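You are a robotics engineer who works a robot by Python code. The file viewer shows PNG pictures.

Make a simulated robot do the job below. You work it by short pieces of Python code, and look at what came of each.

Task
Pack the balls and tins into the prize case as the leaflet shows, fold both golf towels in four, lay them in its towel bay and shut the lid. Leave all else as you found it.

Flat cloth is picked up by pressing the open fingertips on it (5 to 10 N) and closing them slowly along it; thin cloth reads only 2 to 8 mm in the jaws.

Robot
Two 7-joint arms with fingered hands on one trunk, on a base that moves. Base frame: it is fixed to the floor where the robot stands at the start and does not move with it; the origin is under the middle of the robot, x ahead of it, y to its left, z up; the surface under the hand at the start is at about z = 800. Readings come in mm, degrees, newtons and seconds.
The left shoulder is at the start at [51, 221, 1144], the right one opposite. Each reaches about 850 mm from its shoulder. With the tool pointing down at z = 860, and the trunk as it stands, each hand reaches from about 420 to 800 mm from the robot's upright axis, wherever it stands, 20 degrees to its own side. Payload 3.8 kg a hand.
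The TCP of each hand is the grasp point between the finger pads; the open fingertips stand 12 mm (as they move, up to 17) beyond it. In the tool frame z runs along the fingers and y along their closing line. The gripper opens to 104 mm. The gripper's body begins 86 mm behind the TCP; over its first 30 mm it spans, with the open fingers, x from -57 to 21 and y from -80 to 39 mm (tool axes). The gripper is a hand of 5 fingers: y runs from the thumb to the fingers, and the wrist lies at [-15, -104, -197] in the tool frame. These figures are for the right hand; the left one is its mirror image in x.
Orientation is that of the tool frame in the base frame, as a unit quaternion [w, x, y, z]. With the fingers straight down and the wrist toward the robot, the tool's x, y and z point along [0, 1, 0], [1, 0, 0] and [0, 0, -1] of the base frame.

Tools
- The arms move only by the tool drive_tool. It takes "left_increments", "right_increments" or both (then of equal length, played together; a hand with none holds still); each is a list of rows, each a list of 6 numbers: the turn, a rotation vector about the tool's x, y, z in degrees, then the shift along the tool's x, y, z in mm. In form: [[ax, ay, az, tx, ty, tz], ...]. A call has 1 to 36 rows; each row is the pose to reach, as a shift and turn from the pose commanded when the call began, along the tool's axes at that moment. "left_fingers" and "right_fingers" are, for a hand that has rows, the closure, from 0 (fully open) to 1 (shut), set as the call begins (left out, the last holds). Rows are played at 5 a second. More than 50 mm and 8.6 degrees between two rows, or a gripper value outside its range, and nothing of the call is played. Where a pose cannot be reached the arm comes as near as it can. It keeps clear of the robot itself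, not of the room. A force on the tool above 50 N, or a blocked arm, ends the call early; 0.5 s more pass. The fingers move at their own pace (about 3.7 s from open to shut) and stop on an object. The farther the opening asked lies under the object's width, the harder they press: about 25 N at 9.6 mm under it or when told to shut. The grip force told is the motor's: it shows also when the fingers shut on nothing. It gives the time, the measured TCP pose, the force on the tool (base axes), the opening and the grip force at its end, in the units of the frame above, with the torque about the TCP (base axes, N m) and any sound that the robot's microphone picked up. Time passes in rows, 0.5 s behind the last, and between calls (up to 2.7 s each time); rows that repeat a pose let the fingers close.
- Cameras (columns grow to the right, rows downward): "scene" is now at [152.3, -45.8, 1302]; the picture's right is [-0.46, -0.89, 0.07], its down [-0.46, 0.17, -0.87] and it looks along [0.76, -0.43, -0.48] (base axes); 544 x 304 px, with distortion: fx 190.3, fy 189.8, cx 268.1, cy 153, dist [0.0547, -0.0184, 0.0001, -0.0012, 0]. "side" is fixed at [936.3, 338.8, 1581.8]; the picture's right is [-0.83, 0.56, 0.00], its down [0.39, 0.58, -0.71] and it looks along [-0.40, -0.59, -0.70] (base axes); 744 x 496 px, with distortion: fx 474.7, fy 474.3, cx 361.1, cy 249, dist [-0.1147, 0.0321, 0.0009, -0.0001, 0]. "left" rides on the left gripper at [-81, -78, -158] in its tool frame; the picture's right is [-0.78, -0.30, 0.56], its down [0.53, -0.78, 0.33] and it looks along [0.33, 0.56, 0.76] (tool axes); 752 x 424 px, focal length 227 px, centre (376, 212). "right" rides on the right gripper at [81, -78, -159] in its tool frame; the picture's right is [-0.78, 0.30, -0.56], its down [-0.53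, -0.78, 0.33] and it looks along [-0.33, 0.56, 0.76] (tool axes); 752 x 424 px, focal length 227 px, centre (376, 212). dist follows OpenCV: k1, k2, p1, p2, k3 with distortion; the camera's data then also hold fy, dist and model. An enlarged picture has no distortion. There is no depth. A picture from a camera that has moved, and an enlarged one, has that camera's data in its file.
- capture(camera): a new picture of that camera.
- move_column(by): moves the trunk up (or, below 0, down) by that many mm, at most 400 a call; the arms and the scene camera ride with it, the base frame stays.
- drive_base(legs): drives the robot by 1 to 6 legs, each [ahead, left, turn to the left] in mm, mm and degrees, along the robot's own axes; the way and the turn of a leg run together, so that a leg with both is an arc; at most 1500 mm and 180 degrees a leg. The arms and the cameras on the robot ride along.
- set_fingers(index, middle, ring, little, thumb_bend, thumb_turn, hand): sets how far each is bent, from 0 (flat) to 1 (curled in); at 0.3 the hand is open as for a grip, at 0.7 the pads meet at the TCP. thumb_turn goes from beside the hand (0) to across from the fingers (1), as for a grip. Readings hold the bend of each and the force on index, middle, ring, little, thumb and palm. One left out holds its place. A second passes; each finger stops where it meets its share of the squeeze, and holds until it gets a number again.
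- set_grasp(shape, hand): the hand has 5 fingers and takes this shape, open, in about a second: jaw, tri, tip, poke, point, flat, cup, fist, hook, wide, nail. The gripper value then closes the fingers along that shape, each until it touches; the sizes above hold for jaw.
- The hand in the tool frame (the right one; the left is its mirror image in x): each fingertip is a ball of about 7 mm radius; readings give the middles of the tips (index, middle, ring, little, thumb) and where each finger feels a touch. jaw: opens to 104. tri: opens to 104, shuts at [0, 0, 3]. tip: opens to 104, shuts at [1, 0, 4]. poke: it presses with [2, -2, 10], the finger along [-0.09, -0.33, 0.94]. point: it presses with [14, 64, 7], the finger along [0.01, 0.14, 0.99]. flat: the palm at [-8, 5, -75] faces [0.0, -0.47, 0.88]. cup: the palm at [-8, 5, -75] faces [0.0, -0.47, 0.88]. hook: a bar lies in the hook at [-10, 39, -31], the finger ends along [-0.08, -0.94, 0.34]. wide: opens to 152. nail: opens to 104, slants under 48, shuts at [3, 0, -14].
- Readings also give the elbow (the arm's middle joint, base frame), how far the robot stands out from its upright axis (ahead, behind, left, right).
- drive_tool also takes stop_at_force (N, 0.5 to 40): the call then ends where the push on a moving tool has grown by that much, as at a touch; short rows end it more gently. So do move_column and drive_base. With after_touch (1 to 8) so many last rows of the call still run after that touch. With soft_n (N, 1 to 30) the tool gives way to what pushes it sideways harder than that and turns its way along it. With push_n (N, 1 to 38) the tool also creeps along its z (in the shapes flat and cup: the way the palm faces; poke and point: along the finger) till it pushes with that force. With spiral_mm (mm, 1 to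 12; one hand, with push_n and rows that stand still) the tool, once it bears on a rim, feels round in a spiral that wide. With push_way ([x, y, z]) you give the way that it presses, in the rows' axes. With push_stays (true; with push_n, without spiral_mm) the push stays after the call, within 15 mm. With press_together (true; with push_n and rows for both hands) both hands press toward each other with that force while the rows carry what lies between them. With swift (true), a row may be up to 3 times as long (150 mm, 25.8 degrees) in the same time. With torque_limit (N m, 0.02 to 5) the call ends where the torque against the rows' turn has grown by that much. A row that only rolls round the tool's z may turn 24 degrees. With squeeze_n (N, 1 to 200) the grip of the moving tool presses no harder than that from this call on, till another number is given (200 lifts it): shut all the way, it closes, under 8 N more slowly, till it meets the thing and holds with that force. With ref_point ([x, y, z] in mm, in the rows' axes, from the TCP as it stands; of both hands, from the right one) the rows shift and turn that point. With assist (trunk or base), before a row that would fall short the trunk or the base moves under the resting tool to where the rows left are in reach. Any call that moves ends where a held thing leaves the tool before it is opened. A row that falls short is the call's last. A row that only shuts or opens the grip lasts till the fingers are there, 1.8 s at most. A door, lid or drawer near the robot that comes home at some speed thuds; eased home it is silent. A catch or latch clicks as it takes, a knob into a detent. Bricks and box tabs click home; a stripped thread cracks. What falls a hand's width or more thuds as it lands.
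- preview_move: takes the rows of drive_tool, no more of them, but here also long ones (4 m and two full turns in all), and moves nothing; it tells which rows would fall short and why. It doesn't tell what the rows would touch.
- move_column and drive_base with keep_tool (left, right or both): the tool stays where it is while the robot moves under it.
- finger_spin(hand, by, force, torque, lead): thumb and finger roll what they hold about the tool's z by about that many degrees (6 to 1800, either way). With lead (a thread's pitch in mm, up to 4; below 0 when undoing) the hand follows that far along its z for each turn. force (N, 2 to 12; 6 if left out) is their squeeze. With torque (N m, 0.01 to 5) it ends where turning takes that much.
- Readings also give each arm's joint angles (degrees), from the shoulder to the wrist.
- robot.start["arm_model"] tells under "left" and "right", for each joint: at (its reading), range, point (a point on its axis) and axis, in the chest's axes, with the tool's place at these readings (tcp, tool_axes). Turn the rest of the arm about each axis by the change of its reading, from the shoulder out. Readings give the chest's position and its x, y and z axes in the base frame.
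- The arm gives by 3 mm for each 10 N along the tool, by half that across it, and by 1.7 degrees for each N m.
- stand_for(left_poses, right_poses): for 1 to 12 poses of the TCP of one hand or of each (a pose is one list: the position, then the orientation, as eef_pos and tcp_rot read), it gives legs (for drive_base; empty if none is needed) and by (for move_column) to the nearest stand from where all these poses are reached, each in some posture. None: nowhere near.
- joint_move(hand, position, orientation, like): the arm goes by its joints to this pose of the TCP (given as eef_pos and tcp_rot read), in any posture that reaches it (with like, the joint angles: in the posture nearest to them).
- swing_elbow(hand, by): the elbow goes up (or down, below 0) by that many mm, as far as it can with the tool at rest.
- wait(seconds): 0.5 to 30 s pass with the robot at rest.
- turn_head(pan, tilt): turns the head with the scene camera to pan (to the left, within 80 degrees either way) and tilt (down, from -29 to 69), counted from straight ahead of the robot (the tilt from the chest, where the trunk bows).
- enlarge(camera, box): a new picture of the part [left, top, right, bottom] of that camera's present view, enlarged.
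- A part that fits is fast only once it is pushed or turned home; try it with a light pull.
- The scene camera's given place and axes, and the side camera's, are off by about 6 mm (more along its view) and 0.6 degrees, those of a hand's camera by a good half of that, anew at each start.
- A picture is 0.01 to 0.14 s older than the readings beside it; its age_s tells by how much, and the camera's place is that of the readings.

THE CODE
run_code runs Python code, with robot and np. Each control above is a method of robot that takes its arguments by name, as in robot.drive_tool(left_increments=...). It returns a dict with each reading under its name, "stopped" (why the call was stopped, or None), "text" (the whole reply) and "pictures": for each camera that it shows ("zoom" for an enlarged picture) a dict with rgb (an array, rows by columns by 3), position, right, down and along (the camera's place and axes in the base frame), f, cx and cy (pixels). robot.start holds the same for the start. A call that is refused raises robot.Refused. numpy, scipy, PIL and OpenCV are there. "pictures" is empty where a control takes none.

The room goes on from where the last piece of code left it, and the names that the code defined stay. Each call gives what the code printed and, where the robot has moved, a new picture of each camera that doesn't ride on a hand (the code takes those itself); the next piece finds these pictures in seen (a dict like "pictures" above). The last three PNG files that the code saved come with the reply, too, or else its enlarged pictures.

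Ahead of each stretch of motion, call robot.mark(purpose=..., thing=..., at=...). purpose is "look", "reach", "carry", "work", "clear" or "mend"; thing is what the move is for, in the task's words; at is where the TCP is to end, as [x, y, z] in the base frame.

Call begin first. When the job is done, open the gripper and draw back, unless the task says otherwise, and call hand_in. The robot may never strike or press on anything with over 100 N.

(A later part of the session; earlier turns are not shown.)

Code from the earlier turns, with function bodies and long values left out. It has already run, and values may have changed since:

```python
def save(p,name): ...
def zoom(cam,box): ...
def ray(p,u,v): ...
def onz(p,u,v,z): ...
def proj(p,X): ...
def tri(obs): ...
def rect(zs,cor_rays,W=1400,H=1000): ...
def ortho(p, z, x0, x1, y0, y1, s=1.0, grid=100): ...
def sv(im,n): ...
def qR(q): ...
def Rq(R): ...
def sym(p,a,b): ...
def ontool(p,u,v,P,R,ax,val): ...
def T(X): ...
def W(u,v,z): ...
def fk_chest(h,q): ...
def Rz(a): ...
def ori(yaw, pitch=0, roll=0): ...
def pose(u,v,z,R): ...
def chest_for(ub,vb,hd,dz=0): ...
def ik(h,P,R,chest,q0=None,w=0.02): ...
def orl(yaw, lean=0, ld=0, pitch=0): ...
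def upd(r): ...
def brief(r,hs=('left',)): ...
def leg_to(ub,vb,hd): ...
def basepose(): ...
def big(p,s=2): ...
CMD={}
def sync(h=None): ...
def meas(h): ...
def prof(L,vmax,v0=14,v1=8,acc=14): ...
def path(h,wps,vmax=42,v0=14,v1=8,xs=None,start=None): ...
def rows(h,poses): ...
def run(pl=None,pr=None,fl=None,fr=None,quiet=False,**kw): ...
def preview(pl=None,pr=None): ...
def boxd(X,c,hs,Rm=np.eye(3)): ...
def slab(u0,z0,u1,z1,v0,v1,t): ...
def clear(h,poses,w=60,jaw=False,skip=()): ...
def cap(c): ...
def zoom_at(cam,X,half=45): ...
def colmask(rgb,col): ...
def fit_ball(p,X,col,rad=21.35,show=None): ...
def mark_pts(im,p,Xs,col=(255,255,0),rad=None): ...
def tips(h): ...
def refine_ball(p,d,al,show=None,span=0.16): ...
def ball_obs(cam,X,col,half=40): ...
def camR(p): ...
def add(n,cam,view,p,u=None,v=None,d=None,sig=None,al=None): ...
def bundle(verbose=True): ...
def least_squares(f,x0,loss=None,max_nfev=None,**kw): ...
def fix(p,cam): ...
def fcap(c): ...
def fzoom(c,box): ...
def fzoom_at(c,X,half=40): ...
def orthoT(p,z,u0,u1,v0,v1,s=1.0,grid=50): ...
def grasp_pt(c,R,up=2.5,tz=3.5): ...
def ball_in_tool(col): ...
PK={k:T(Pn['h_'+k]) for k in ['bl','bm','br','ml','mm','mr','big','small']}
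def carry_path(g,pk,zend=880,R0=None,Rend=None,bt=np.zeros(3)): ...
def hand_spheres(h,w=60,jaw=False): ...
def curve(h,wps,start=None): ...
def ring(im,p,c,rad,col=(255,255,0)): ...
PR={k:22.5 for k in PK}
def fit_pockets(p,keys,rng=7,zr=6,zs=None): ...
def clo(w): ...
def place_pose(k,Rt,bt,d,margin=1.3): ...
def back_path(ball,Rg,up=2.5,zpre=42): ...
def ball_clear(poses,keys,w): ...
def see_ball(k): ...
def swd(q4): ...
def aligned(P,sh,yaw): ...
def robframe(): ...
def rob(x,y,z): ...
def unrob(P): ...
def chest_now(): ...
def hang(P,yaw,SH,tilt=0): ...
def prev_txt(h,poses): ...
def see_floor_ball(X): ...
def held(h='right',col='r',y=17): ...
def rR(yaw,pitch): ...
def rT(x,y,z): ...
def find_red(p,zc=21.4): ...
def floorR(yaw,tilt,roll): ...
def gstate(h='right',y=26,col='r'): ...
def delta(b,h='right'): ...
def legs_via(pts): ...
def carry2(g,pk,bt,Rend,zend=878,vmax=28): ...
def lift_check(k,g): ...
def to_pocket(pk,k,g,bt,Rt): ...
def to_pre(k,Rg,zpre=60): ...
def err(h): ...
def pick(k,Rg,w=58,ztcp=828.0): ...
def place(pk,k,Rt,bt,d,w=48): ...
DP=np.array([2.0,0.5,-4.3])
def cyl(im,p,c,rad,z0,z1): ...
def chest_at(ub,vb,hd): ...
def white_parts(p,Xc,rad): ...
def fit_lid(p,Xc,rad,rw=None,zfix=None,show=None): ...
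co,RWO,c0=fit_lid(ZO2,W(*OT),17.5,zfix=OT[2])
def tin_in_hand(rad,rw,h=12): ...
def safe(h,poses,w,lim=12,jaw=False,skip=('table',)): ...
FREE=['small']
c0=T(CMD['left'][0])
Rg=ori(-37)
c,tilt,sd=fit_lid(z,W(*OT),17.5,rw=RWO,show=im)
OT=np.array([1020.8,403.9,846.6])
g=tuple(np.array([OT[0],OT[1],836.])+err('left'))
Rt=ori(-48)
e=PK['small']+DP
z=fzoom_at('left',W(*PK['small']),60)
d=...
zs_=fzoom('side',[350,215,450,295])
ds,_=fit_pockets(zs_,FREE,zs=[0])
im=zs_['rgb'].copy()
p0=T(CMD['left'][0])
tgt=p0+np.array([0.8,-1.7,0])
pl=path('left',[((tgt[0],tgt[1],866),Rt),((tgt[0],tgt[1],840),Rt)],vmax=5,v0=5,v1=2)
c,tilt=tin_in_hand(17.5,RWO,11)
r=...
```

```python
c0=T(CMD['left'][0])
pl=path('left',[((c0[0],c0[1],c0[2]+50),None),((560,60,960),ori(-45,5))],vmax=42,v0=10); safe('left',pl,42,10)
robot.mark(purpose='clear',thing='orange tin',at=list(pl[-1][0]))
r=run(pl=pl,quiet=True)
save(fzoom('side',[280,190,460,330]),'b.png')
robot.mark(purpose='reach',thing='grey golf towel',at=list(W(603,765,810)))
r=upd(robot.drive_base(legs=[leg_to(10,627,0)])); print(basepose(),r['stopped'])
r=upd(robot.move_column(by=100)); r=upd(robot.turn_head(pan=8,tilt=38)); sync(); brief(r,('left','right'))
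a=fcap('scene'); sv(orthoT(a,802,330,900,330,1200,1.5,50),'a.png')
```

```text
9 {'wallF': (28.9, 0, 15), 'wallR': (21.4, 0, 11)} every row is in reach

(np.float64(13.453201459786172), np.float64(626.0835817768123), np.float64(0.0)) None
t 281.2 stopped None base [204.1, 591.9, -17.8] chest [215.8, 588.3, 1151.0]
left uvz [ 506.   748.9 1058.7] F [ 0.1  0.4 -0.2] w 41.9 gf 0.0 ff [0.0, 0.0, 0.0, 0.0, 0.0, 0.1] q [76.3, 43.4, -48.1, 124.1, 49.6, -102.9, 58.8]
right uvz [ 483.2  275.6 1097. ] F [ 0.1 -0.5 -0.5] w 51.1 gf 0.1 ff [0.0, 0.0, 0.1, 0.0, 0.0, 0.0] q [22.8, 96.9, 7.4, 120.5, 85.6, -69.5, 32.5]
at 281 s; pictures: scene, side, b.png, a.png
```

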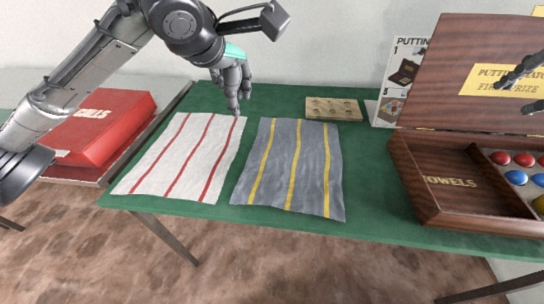

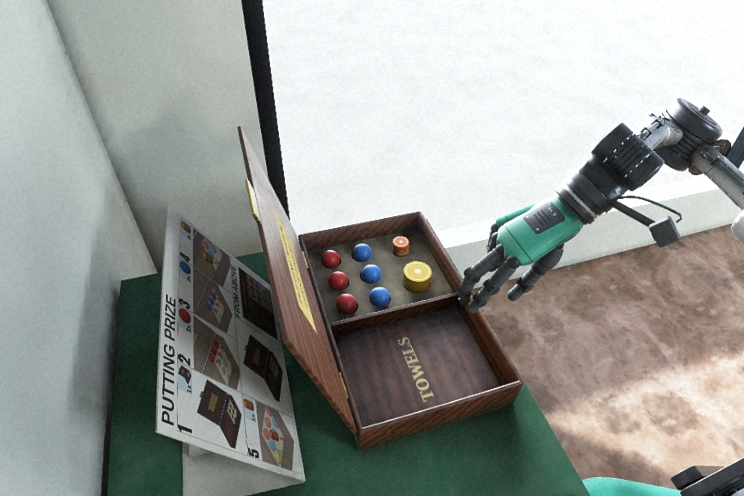

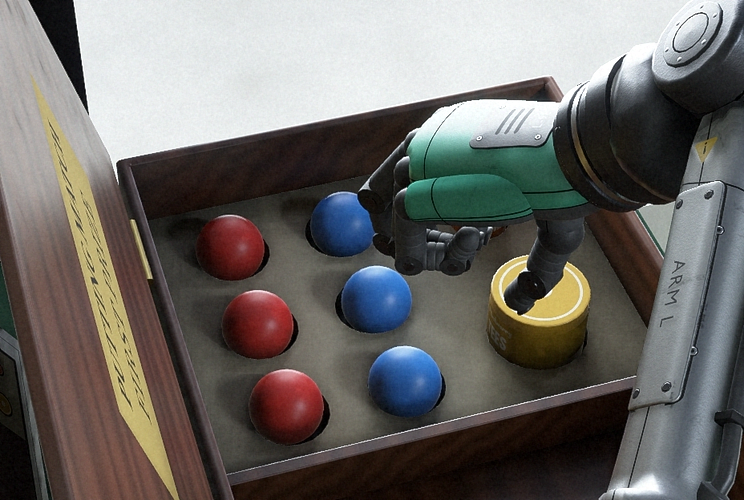

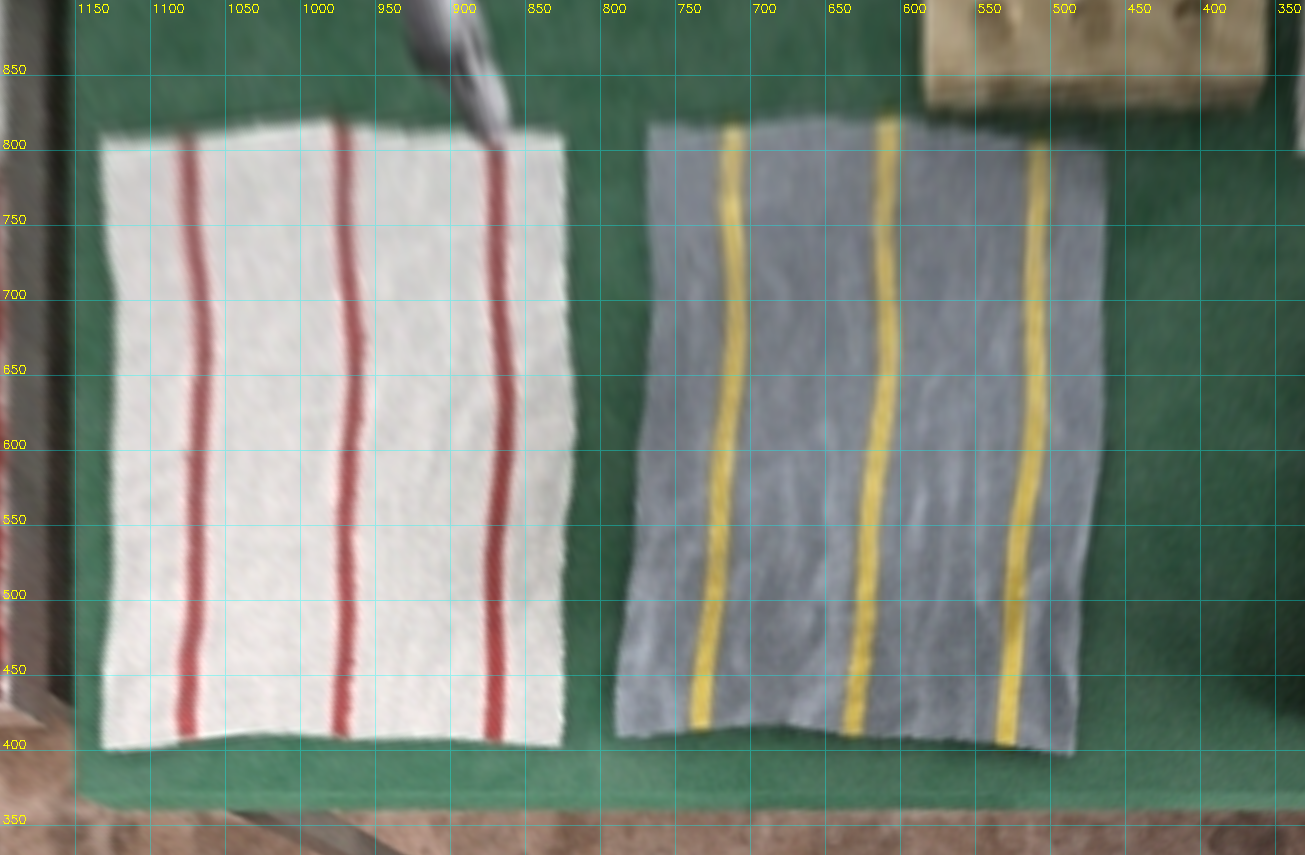

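```python
for h in ('left','right'): r=upd(robot.set_grasp(shape='jaw',hand=h))
sync()
def both(wl,wr,vmax=42,v0=12,v1=8):
    fl,Ll=curve('left',wl); fr,Lr=curve('right',wr); xs=prof(max(Ll,Lr),vmax,v0,v1)
    return [fl(x) for x in xs],[fr(x) for x in xs]
def safe2(pl,pr,w=20,lim=12,skip=('table',),jaw=True):
    cl=clear('left',pl,w,jaw,skip); cr=clear('right',pr,w,jaw,skip)
    t=robot.preview_move(left_increments=rows('left',pl),right_increments=rows('right',pr))['text']
    ok='would fall short' not in t; print(len(pl),cl,cr,'in reach' if ok else t[:600]); assert ok and all(v[0]>=lim for v in list(cl.values())+list(cr.values()))
PL=np.array([612,749.]); PRr=np.array([601,489.]); R0w=ori(-3)
pl,pr=both([((PL[0]-10,PL[1],900),R0w),((PL[0],PL[1],835),R0w)],[((560,450,980),R0w),((PRr[0],PRr[1],835),R0w)]); safe2(pl,pr,100)
robot.mark(purpose='reach',thing='grey golf towel',at=list(W(PL[0],PL[1],812)))
r=run(pl=pl,pr=pr,fl=clo(72),fr=clo(72),squeeze_n=200); print(r['left_fingertips'],r['right_fingertips'],T(r['left_elbow']),T(r['right_elbow']))
save(fzoom('left',[280,130,560,380]),'a.png'); save(fzoom('right',[190,130,470,380]),'b.png')
```

```text
12 {} {} in reach
t 285.9 stopped None base [204.1, 591.9, -17.8] chest [215.8, 588.4, 1151.2]
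left uvz [612.7 748.9 835.7] F [-0.3  0.2  0. ] w 70.7 gf 0.2 ff [0.0, 0.0, 0.1, 0.1, 0.0, 0.0] q [61.8, 36.7, -61.3, 94.9, 34.4, -71.1, 49.4]
right uvz [600.2 489.6 835.3] F [-0.1 -0.3 -0.5] w 71.9 gf 0.0 ff [0.0, 0.1, 0.0, 0.0, 0.2, 0.1] q [-64.7, 146.7, 49.1, 98.2, 56.6, -46.6, 88.0]
   left joints allow a turn about the tool's z of : [110.0, -110.0]
   right joints allow a turn about the tool's z of : [0.0, -30.0]
[[-5.7, 42.9, 4.5], [11.5, 43.3, 3.9], [27.2, 43.0, -0.1], [42.4, 44.7, -14.5], [-0.3, -43.7, 2.8]] [[6.1, 42.5, 4.4], [-11.6, 42.5, 4.5], [-27.0, 44.4, -0.2], [-42.9, 45.4, -12.5], [-0.3, -43.7, 3.1]] [ 275.6 1000.1 1009. ] [ 314.7  262.8 1203. ]
at 286 s; pictures: scene, side, a.png, b.png
```

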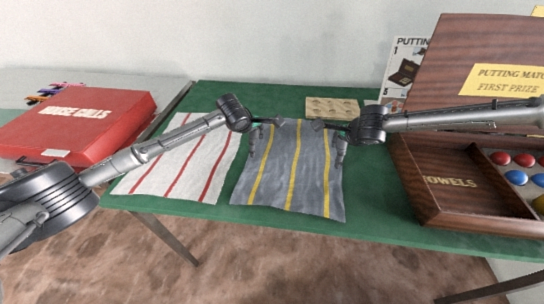

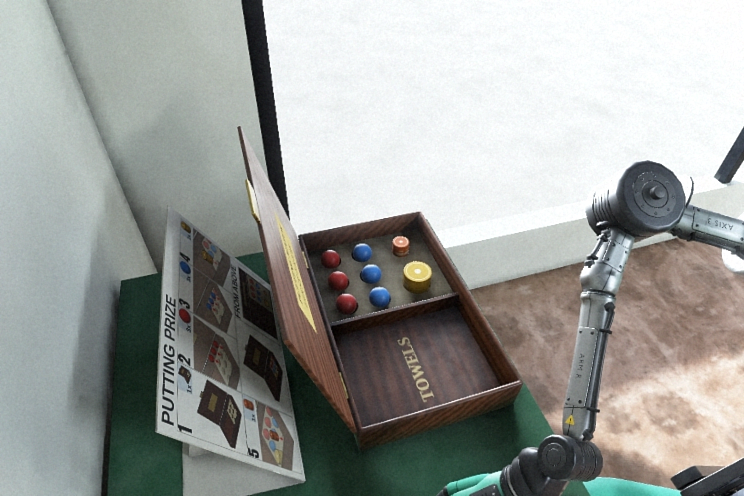

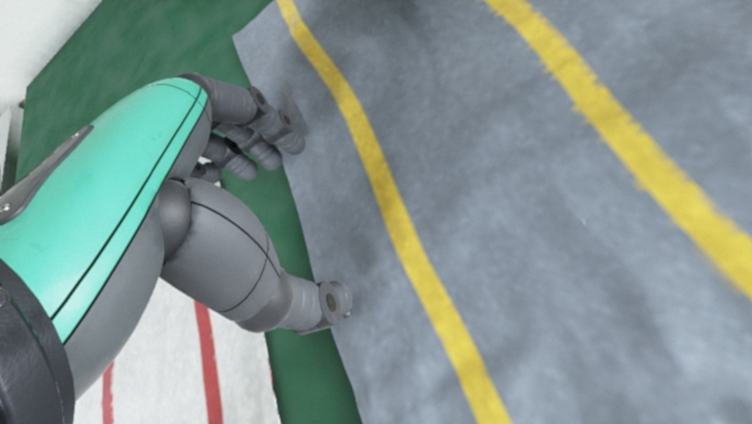

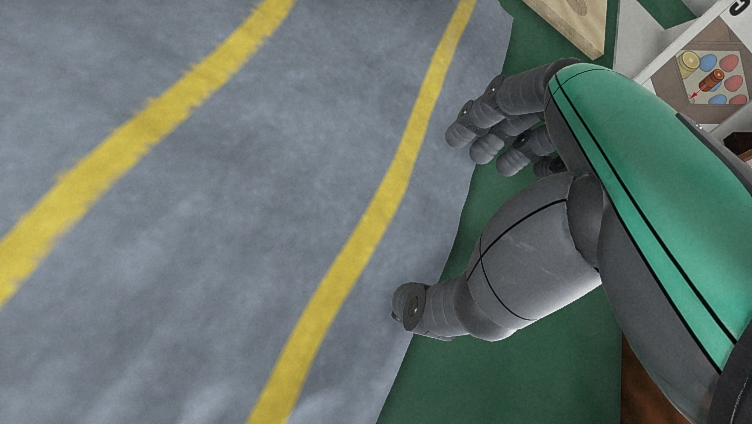

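```python
robot.mark(purpose='mend',thing='right arm posture',at=list(W(580,470,940)))
pr=path('right',[((560,455,1000),R0w)],vmax=45); safe('right',pr,72,12,True); r=run(pr=pr,quiet=True)
Pj=W(585,478,940); q,e,m,el=ik('right',Pj,R0w,chest_now(),q0=np.array([62,37,-61,95,34,-71,49.])); print(q,e,m,el)
r=upd(robot.joint_move(hand='right',position=list(Pj),orientation=list(Rq(R0w)),like=list(q))); brief(r,('right',)); sync('right'); print(T(r['right_elbow']))
robot.mark(purpose='reach',thing='grey golf towel',at=list(W(PRr[0],PRr[1],812)))
pr=path('right',[((PRr[0],PRr[1],835),R0w)],vmax=35); safe('right',pr,72,12,True); r=run(pr=pr); print(T(r['right_elbow']))
a=fcap('left'); b=fcap('right')
ia=orthoT(a,802,480,760,640,860,2.5,20); ib=orthoT(b,802,480,760,400,620,2.5,20); sv(np.concatenate([ia,ib],1),'a.png')
```

```text
7 {} every row is in reach

[ 91.2  48.  -82.9 106.3  53.2 -75.5  64.2] 0.010795933538286954 37.71642466913892 [ 280.2  207.1 1121.5]
t 292.2 stopped None base [204.1, 591.9, -17.8] chest [215.8, 588.2, 1150.1]
right uvz [585.5 477.4 940. ] F [-0.6 -0.7 -0.3] w 71.9 gf 0.1 ff [0.1, 0.1, 0.0, 0.0, 0.0, 0.0] q [88.3, 47.6, -79.4, 106.2, 51.8, -77.2, 63.0]
[ 280.6  208.8 1111.9]
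5 {} every row is in reach

t 293.6 stopped None base [204.1, 591.9, -17.8] chest [215.8, 588.2, 1150.5]
right uvz [600.3 489.6 834.3] F [-0.6 -0.8 -0.6] w 71.9 gf 0.0 ff [0.1, 0.0, 0.1, 0.0, 0.0, 0.0] q [79.5, 42.7, -85.0, 98.1, 41.7, -66.8, 67.2]
   right joints allow a turn about the tool's z of : [120.0, -130.0]
[ 287.2  227.7 1072.1]
at 294 s; pictures: scene, side, a.png
```

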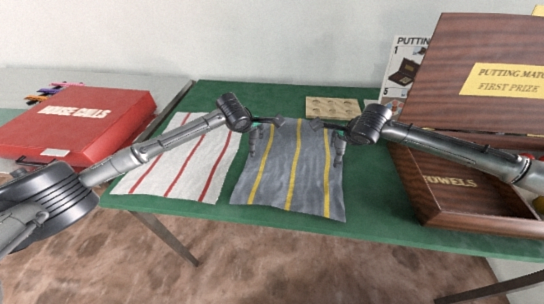

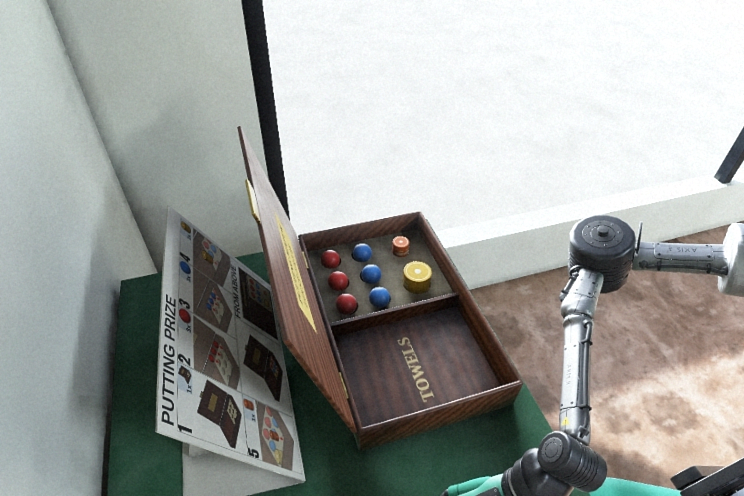

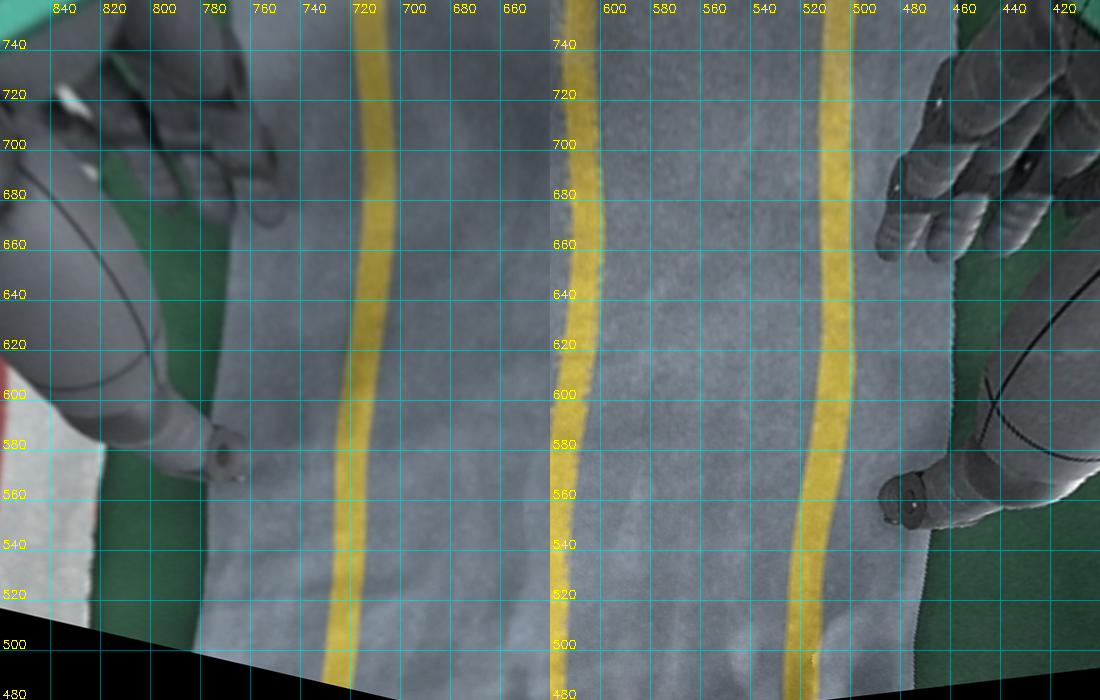

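```python
PRr=np.array([600,484.])
el_,er_=err('left'),err('right')
pl,pr=both([(tuple(np.array([PL[0],PL[1],818])+el_),R0w)],[(tuple(np.array([PRr[0],PRr[1],818])+er_),R0w)],vmax=10,v0=8,v1=4)
robot.mark(purpose='work',thing='grey golf towel',at=list(W(PL[0],PL[1],812)))
r=run(pl=pl,pr=pr)
r=run(pl=[CMD['left']]*4,pr=[CMD['right']]*4,push_n=7); print(r['left_fingertips'],r['right_fingertips'])
save(fzoom('left',[280,130,560,380]),'a.png'); save(fzoom('right',[190,130,470,380]),'b.png')
```

```text
t 294.4 stopped None base [204.1, 591.9, -17.8] chest [215.7, 588.1, 1150.5]
left uvz [612.5 749.9 817.8] F [-0.1  0.3  0.1] w 70.7 gf 0.1 ff [0.0, 0.1, 0.0, 0.0, 0.0, 0.1] q [60.4, 36.5, -61.8, 93.8, 33.1, -69.3, 49.7]
right uvz [599.9 484.2 818.6] F [-0.2 -0.6 -0.3] w 71.9 gf 0.0 ff [0.0, 0.1, 0.0, 0.1, 0.1, 0.1] q [77.9, 43.1, -85.4, 97.3, 40.3, -65.0, 67.5]
   left joints allow a turn about the tool's z of : [110.0, -110.0]
   right joints allow a turn about the tool's z of : [120.0, -120.0]
left resync, off by [ 0.5  0.2 -4.5]
right resync, off by [-0.5  1.1 -7.9]
t 295.7 stopped None base [204.1, 591.9, -17.8] chest [214.5, 588.7, 1150.7]
left uvz [611.7 749.3 813.2] F [-0.1  0.9  6.7] w 70.7 gf 0.0 ff [0.0, 0.1, 0.1, 0.1, 0.0, 0.0] q [59.7, 36.3, -62.0, 93.5, 32.1, -68.4, 50.1]
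right uvz [600.2 484.5 810.8] F [-0.3 -1.5  6.9] w 72.2 gf 0.1 ff [0.1, 0.0, 0.0, 0.1, 0.0, 0.0] q [76.9, 42.7, -85.5, 96.5, 39.1, -64.0, 67.9]
   left_mean force : [0.11, 0.48, 3.61]
   right_mean force : [-0.4, -0.71, 2.44]
   left joints allow a turn about the tool's z of : [110.0, -110.0]
   right joints allow a turn about the tool's z of : [120.0, -120.0]
[[-5.7, 42.9, 4.5], [11.5, 43.3, 3.9], [27.2, 43.0, -0.1], [42.4, 44.7, -14.5], [1.1, -44.0, 3.2]] [[6.1, 42.5, 4.4], [-10.6, 43.3, 2.5], [-27.0, 44.4, -0.2], [-42.9, 45.4, -12.5], [-0.3, -43.7, 3.1]]
at 296 s; pictures: scene, side, a.png, b.png
```

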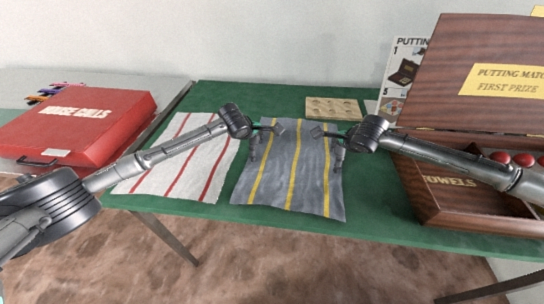

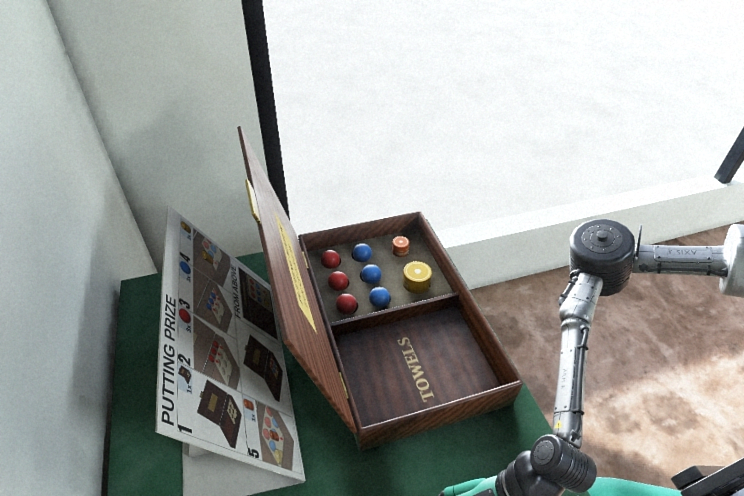

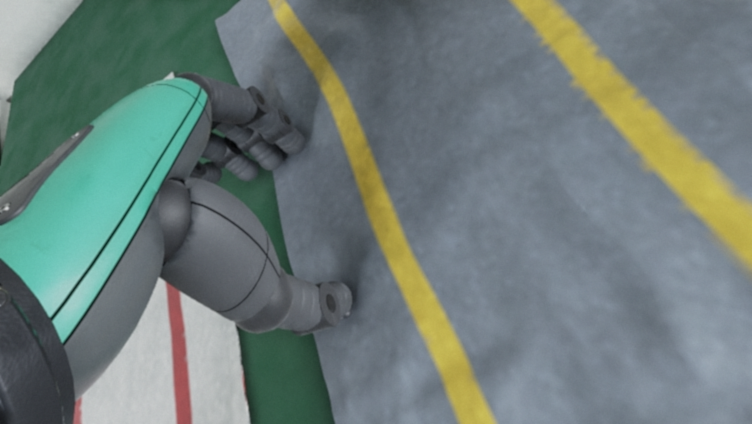

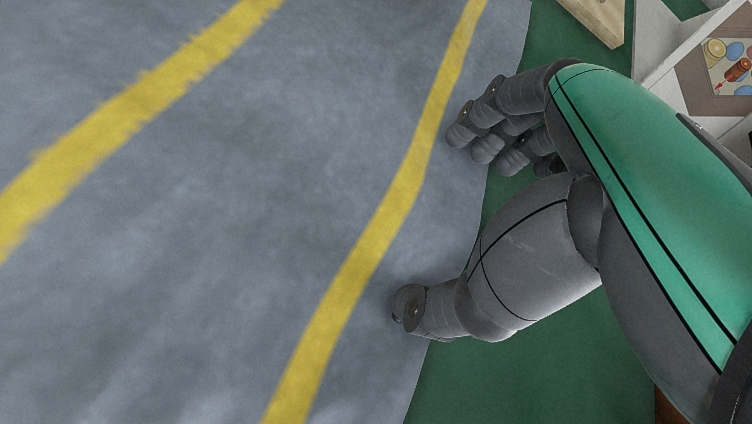

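```python
r=run(pl=[CMD['left']]*15,pr=[CMD['right']]*15,fl=1,fr=1,push_n=7); print(r['left_fingertips'],r['right_fingertips'])
save(fzoom('left',[280,130,560,380]),'a.png'); save(fzoom('right',[190,130,470,380]),'b.png'); sv(big(fzoom('scene',[205,105,365,230])),'c.png')
```

```text
left resync, off by [-0.2 -0.2  1. ]
right resync, off by [-0.7  1.   0.8]
t 302.3 stopped None base [204.1, 591.9, -17.8] chest [214.5, 588.9, 1150.5]
left uvz [611.6 749.1 814.2] F [-0.6  0.5  6.3] w 0.0 gf 25.2 ff [0.1, 0.1, 0.0, 0.0, 0.1, 0.1] q [59.7, 36.3, -61.8, 93.5, 32.4, -68.7, 49.9]
right uvz [599.5 485.5 811.6] F [-0.6 -0.1  8. ] w 0.0 gf 24.6 ff [0.0, 0.0, 0.0, 0.1, 0.1, 0.0] q [76.9, 42.7, -85.3, 96.6, 39.3, -64.2, 67.7]
   left_mean force : [-0.73, 0.97, 6.8]
   right_mean force : [-0.96, 0.12, 6.95]
   left joints allow a turn about the tool's z of : [110.0, -110.0]
   right joints allow a turn about the tool's z of : [120.0, -120.0]
[[-5.4, 5.3, 4.7], [11.2, 3.0, 3.7], [26.9, -0.4, -0.2], [42.8, 1.8, -12.1], [0.3, -9.7, 3.5]] [[6.8, 1.9, 3.3], [-9.7, 3.9, 3.6], [-27.6, -0.8, 0.5], [-43.2, 1.9, -11.7], [-0.5, -12.1, 3.3]]
at 302 s; pictures: scene, side, a.png, b.png, c.png
```

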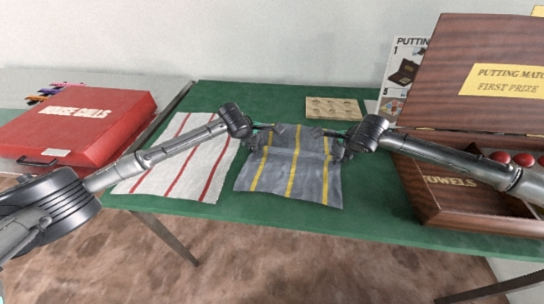

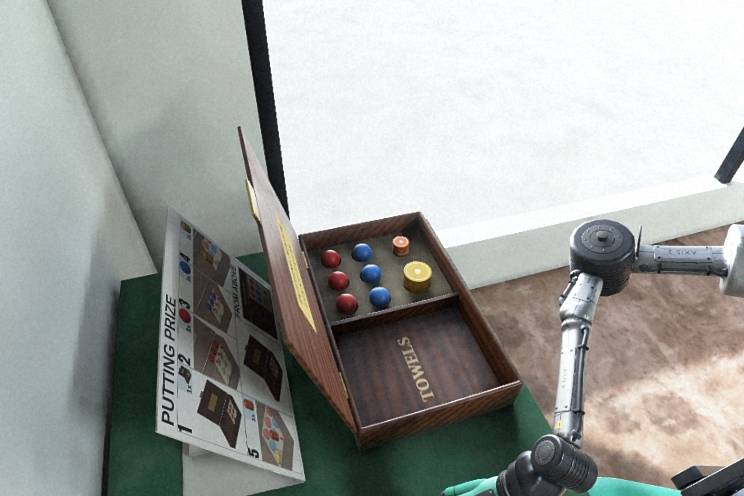

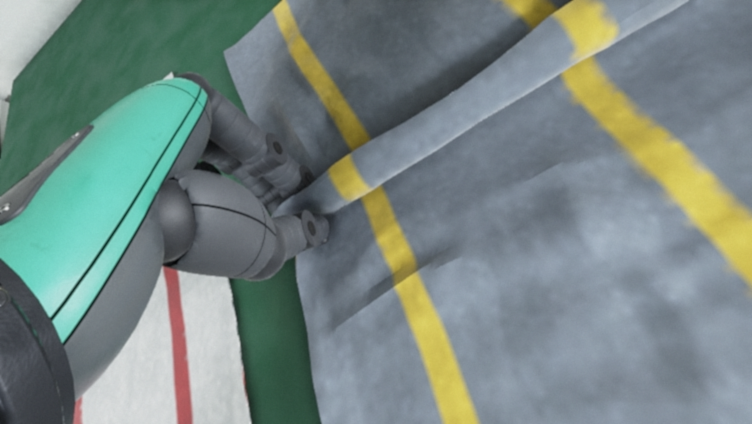

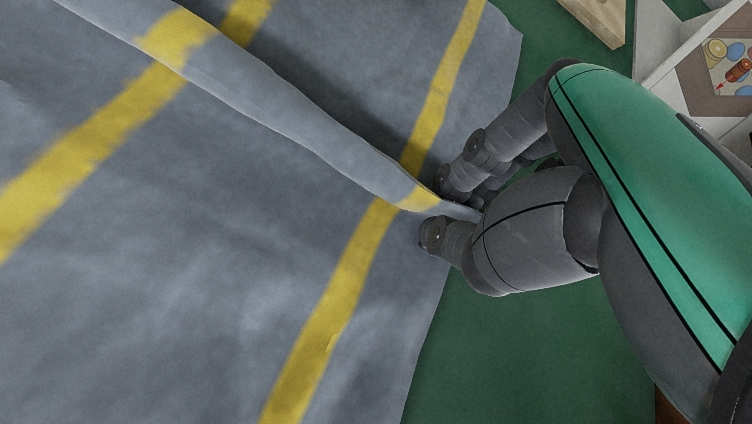

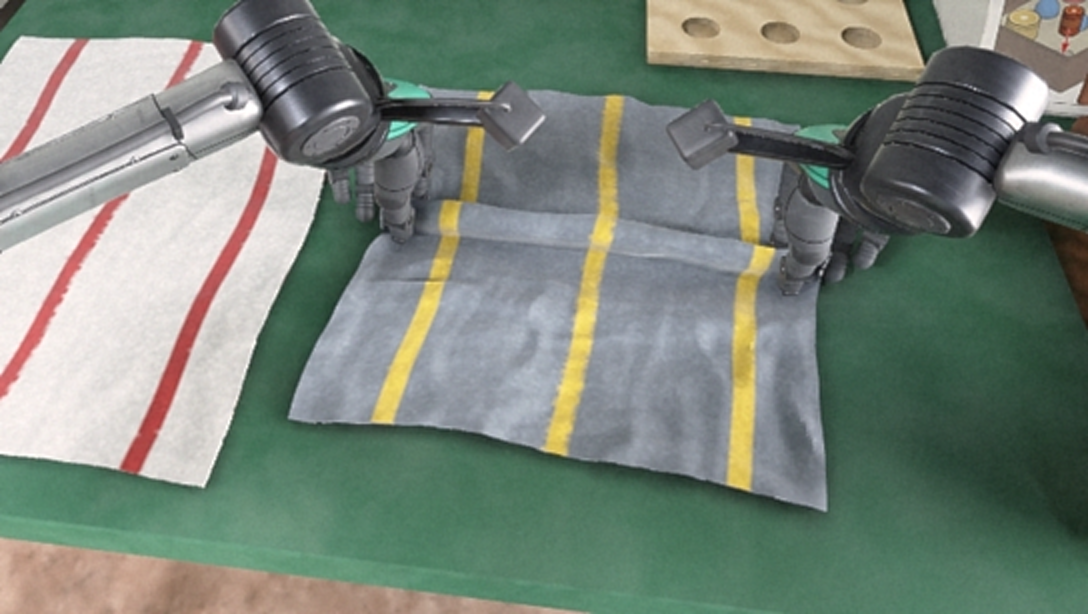

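```python
cl,cr=T(CMD['left'][0]),T(CMD['right'][0])
R00=ori(0)
pl,pr=both([((cl[0]+4,cl[1],900),R0w),((640,cl[1]+2,1015),R00)],[((cr[0]+8,cr[1],900),R0w),((640,cr[1]+2,1015),R00)],vmax=22,v0=6,v1=6); safe2(pl,pr)
robot.mark(purpose='work',thing='grey golf towel',at=list(pl[-1][0]))
r=run(pl=pl,pr=pr)
save(fcap('left'),'a.png'); save(fcap('right'),'b.png'); sv(big(fzoom('scene',[185,20,385,220])),'c.png')
```

```text
11 {} {} in reach
left resync, off by [ 1.1 -0.4 -5.2]
t 305.1 stopped None base [204.1, 591.9, -17.8] chest [216.1, 588.1, 1150.4]
left uvz [ 641.1  750.7 1009.8] F [ 0.   0.  -0.4] w 0.0 gf 24.3 ff [0.0, 0.1, 0.0, 0.0, 0.0, 0.0] q [79.2, 30.6, -53.3, 89.3, 44.6, -89.7, 43.2]
right uvz [ 641.3  487.3 1010.4] F [-0.6 -0.1 -0.6] w 0.0 gf 25.3 ff [0.0, 0.1, 0.1, 0.0, 0.1, 0.0] q [94.3, 38.3, -74.4, 89.8, 58.3, -79.4, 49.8]
   left joints allow a turn about the tool's z of : [100.0, -100.0]
   right joints allow a turn about the tool's z of : [100.0, -100.0]
at 305 s; pictures: scene, side, a.png, b.png, c.png
```

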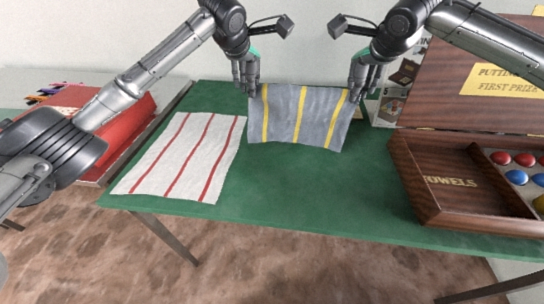

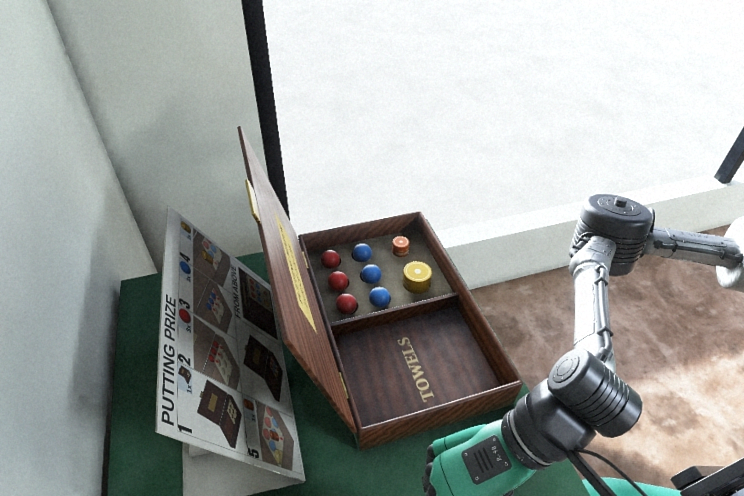

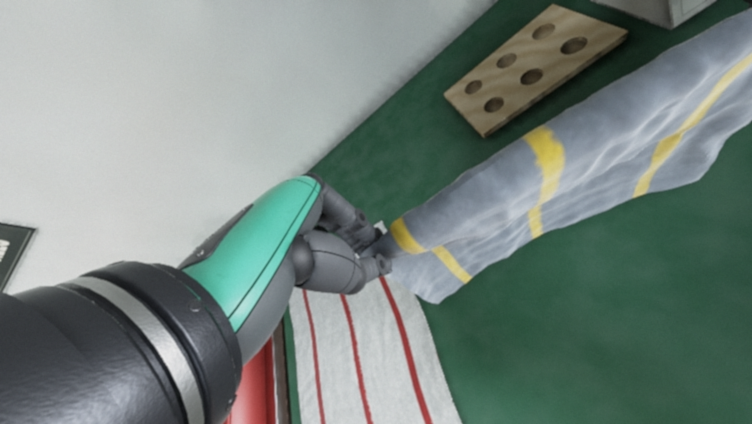

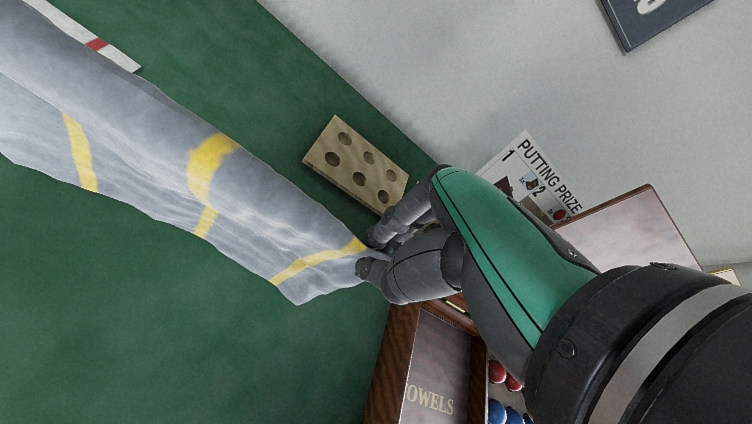

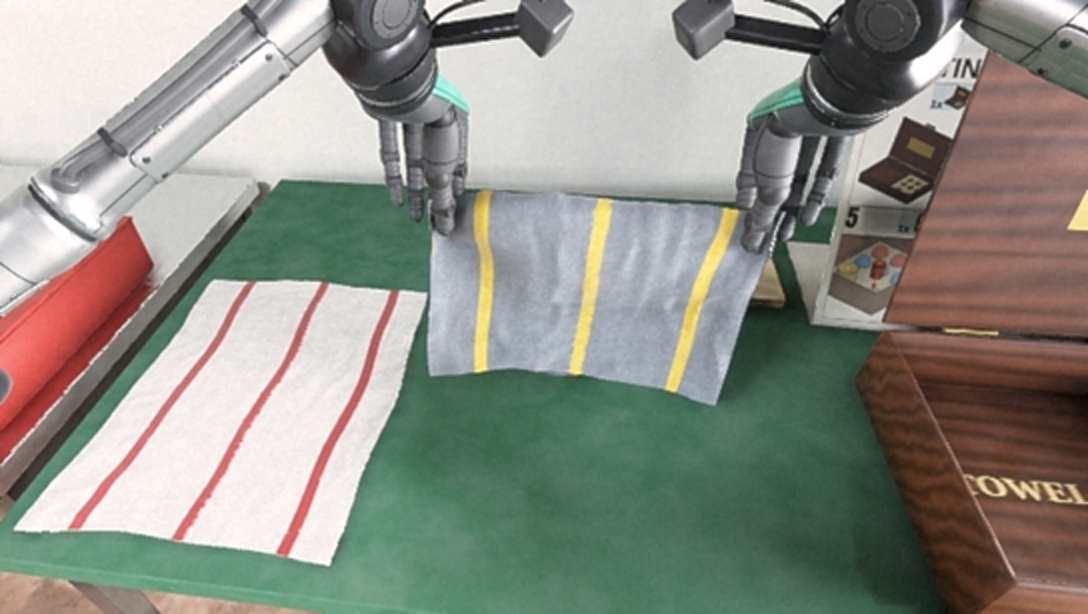

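```python
sync()
cl,cr=T(CMD['left'][0]),T(CMD['right'][0])
def lay(v,u0,dz=0): return [((u0-22,v,980+dz),ori(0,6)),((u0-110,v,892+dz),ori(0,24)),((u0-190,v,827+dz),ori(0,40))]
pl,pr=both(lay(cl[1],641),lay(cr[1],641,-2),vmax=18,v0=8,v1=5); safe2(pl,pr); print(clear('left',pl,5,True))
robot.mark(purpose='work',thing='grey golf towel',at=list(pl[-1][0]))
r=run(pl=pl,pr=pr); print(T(r['left_elbow']),T(r['right_elbow']))
save(fcap('left'),'a.png'); save(fcap('right'),'b.png'); sv(big(fzoom('scene',[195,110,385,240])),'c.png')
```

```text
16 {} {} in reach
{'table': (10.8, 15, 14)}
t 310.1 stopped None base [204.1, 591.9, -17.8] chest [215.8, 588.2, 1150.6]
left uvz [450.8 751.2 826.2] F [-0.3 -0.2  0.1] w 0.0 gf 25.3 ff [0.1, 0.0, 0.0, 0.0, 0.0, 0.1] q [31.9, 56.5, -76.4, 132.5, -43.8, -73.9, 94.6]
right uvz [450.6 487.1 823.7] F [ 0.8  0.5 -1.5] w 0.0 gf 25.7 ff [0.0, 0.1, 0.0, 0.0, 0.1, 0.1] q [54.9, 59.8, -99.9, 132.8, -39.6, -78.8, 105.1]
   left joints allow a turn about the tool's z of : [310.0, -120.0]
   right joints allow a turn about the tool's z of : [130.0, -100.0]
[ 146.6 1074.3  978.1] [ 185.8  166.8 1023.7]
at 310 s; pictures: scene, side, a.png, b.png, c.png
```

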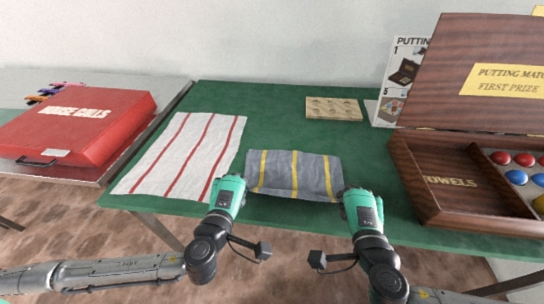

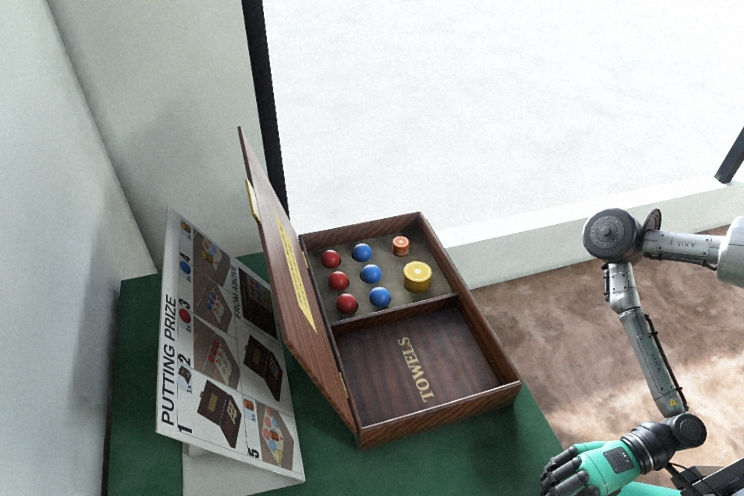

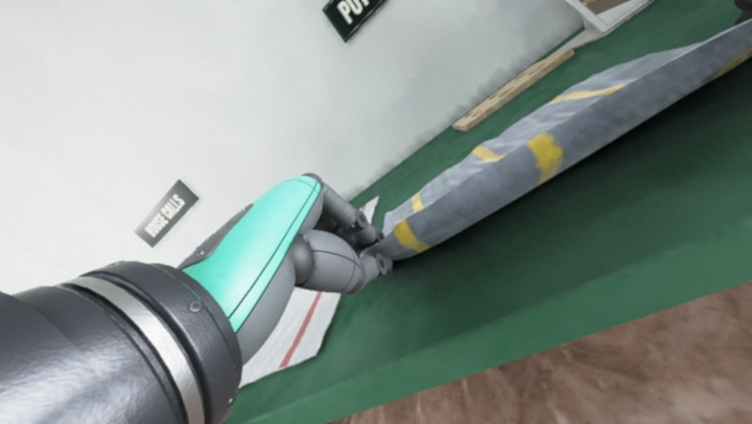

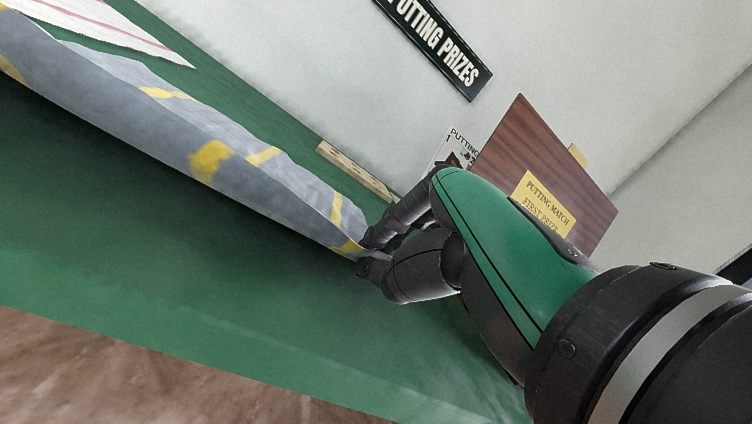

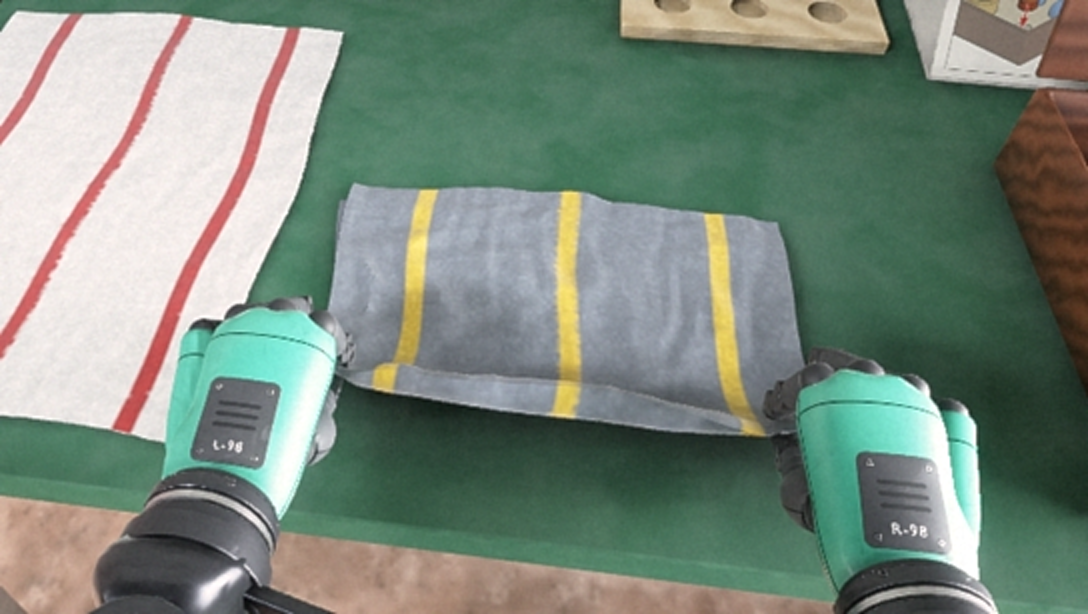

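```python
cl,cr=T(CMD['left'][0]),T(CMD['right'][0])
robot.mark(purpose='clear',thing='grey golf towel',at=list(W(cl[0]-40,cl[1]+40,900)))
r=run(pl=[CMD['left']],pr=[(W(cr[0],cr[1],cr[2]+2),CMD['right'][1])],fl=clo(26),fr=clo(26))
pl,pr=both([((cl[0]-32,cl[1]+4,cl[2]+14),None),((cl[0]-30,cl[1]+40,905),ori(-15,25))],[((cr[0]-32,cr[1]-4,cr[2]+16),None),((cr[0]-30,cr[1]-30,905),ori(15,25))],vmax=24,v0=6,v1=10); safe2(pl,pr,30)
r=run(pl=pl,pr=pr)
z=fzoom('scene',[195,110,385,240]); sv(big(z),'a.png'); sv(orthoT(z,804,380,700,400,840,2.2,20),'b.png')
sv(np.concatenate([fcap('left')['rgb'],fcap('right')['rgb']],0),'c.png')
```

```text
t 310.8 stopped None base [204.1, 591.9, -17.8] chest [215.8, 588.3, 1150.5]
left uvz [451.5 751.3 826.6] F [-0.4  0.3  0. ] w 17.1 gf 0.0 ff [0.1, 0.0, 0.0, 0.0, 0.0, 0.0] q [31.9, 56.4, -76.3, 132.4, -43.6, -73.9, 94.5]
right uvz [451.1 487.  826.6] F [ 0.7 -0.3 -1.6] w 17.1 gf 0.0 ff [0.0, 0.0, 0.1, 0.0, 0.1, 0.0] q [55.1, 60.0, -99.6, 133.2, -39.1, -78.8, 104.7]
   left joints allow a turn about the tool's z of : [310.0, -120.0]
   right joints allow a turn about the tool's z of : [130.0, -100.0]
8 {} {} left hand would fall short: row 4, 5, 6, 7, 8 (row 4: joint 4 at its end (1 is at the shoulder); short by 4.0 mm and 1.0 degrees; the last pose is in reach with the trunk moved by 50.0 mm; with assist the robot looks for a place from which the rows are in reach)
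right hand would fall short: row 4, 5, 6, 7, 8 (row 4: joint 4 at its end (1 is at the shoulder); short by 5.0 mm and 2.0 degrees; the last pose is in reach with the trunk moved by 50.0 mm; with assist the robot looks for a place from which the rows are in reach)
left fingertips at the last pose, as now bent (base frame): [[656.0, 609.
Traceback (most recent call last):
  File "code98", line 5, in <module>
    pl,pr=both([((cl[0]-32,cl[1]+4,cl[2]+14),None),((cl[0]-30,cl[1]+40,905),ori(-15,25))],[((cr[0]-32,cr[1]-4,cr[2]+16),None),((cr[0]-30,cr[1]-30,905),ori(15,25))],vmax=24,v0=6,v1=10); safe2(pl,pr,30)
                                                                                                                                                                                         ~~~~~^^^^^^^^^^
  File "code92", line 10, in safe2
    ok='would fall short' not in t; print(len(pl),cl,cr,'in reach' if ok else t[:600]); assert ok and all(v[0]>=lim for v in list(cl.values())+list(cr.values()))
                                                                                               ^^^^^^^^^^^^^^^^^^^^^^^^^^^^^^^^^^^^^^^^^^^^^^^^^^^^^^^^^^^^^^^^^^
AssertionError
at 311 s; pictures: scene, side
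```

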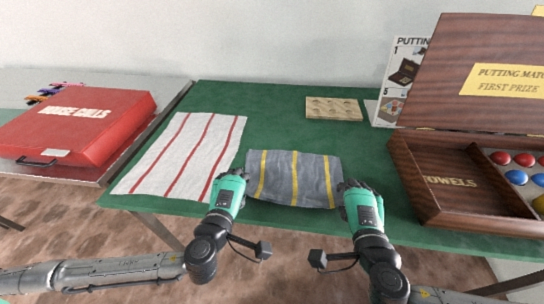

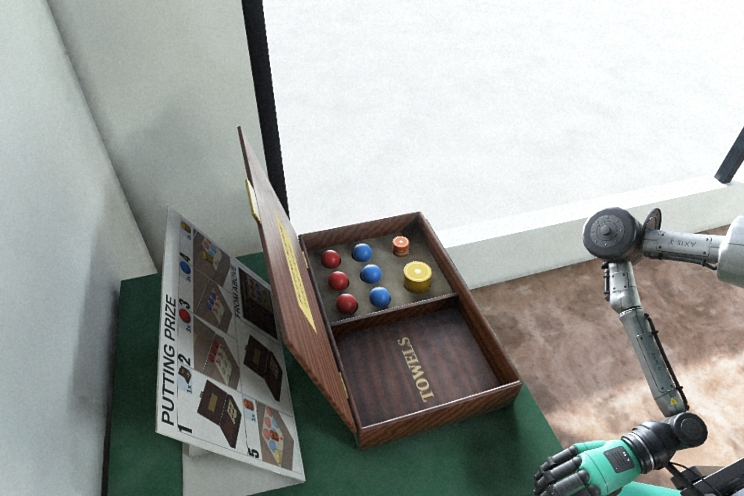

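```python
pl,pr=both([((cl[0]-10,cl[1]+42,cl[2]+8),None),((cl[0]+20,cl[1]+50,900),ori(-20,18))],[((cr[0]-10,cr[1]-42,cr[2]+10),None),((cr[0]+10,cr[1]-35,900),ori(20,18))],vmax=26,v0=6,v1=10); safe2(pl,pr,30)
r=run(pl=pl,pr=pr)
z=fzoom('scene',[195,110,385,240]); sv(big(z),'a.png'); sv(orthoT(z,804,380,700,400,840,2.2,20),'b.png')
sv(np.concatenate([fcap('left')['rgb'],fcap('right')['rgb']],0),'c.png')
```

```text
10 {} {} in reach
t 313.5 stopped None base [204.1, 591.9, -17.8] chest [215.9, 588.2, 1150.5]
left uvz [471.5 801.5 899.6] F [ 0.   0.3 -0.1] w 26.4 gf 0.1 ff [0.0, 0.1, 0.0, 0.1, 0.1, 0.0] q [52.7, 80.2, -62.9, 138.8, 26.1, -45.0, 59.6]
right uvz [461.4 452.1 898.9] F [ 0.1 -0.4 -1. ] w 25.7 gf 0.1 ff [0.1, 0.1, 0.0, 0.0, 0.1, 0.1] q [76.1, 82.2, -87.9, 140.4, 23.2, -43.3, 65.3]
   left joints allow a turn about the tool's z of : [20.0, -110.0]
   right joints allow a turn about the tool's z of : [110.0, -20.0]
at 314 s; pictures: scene, side, a.png, b.png, c.png
```

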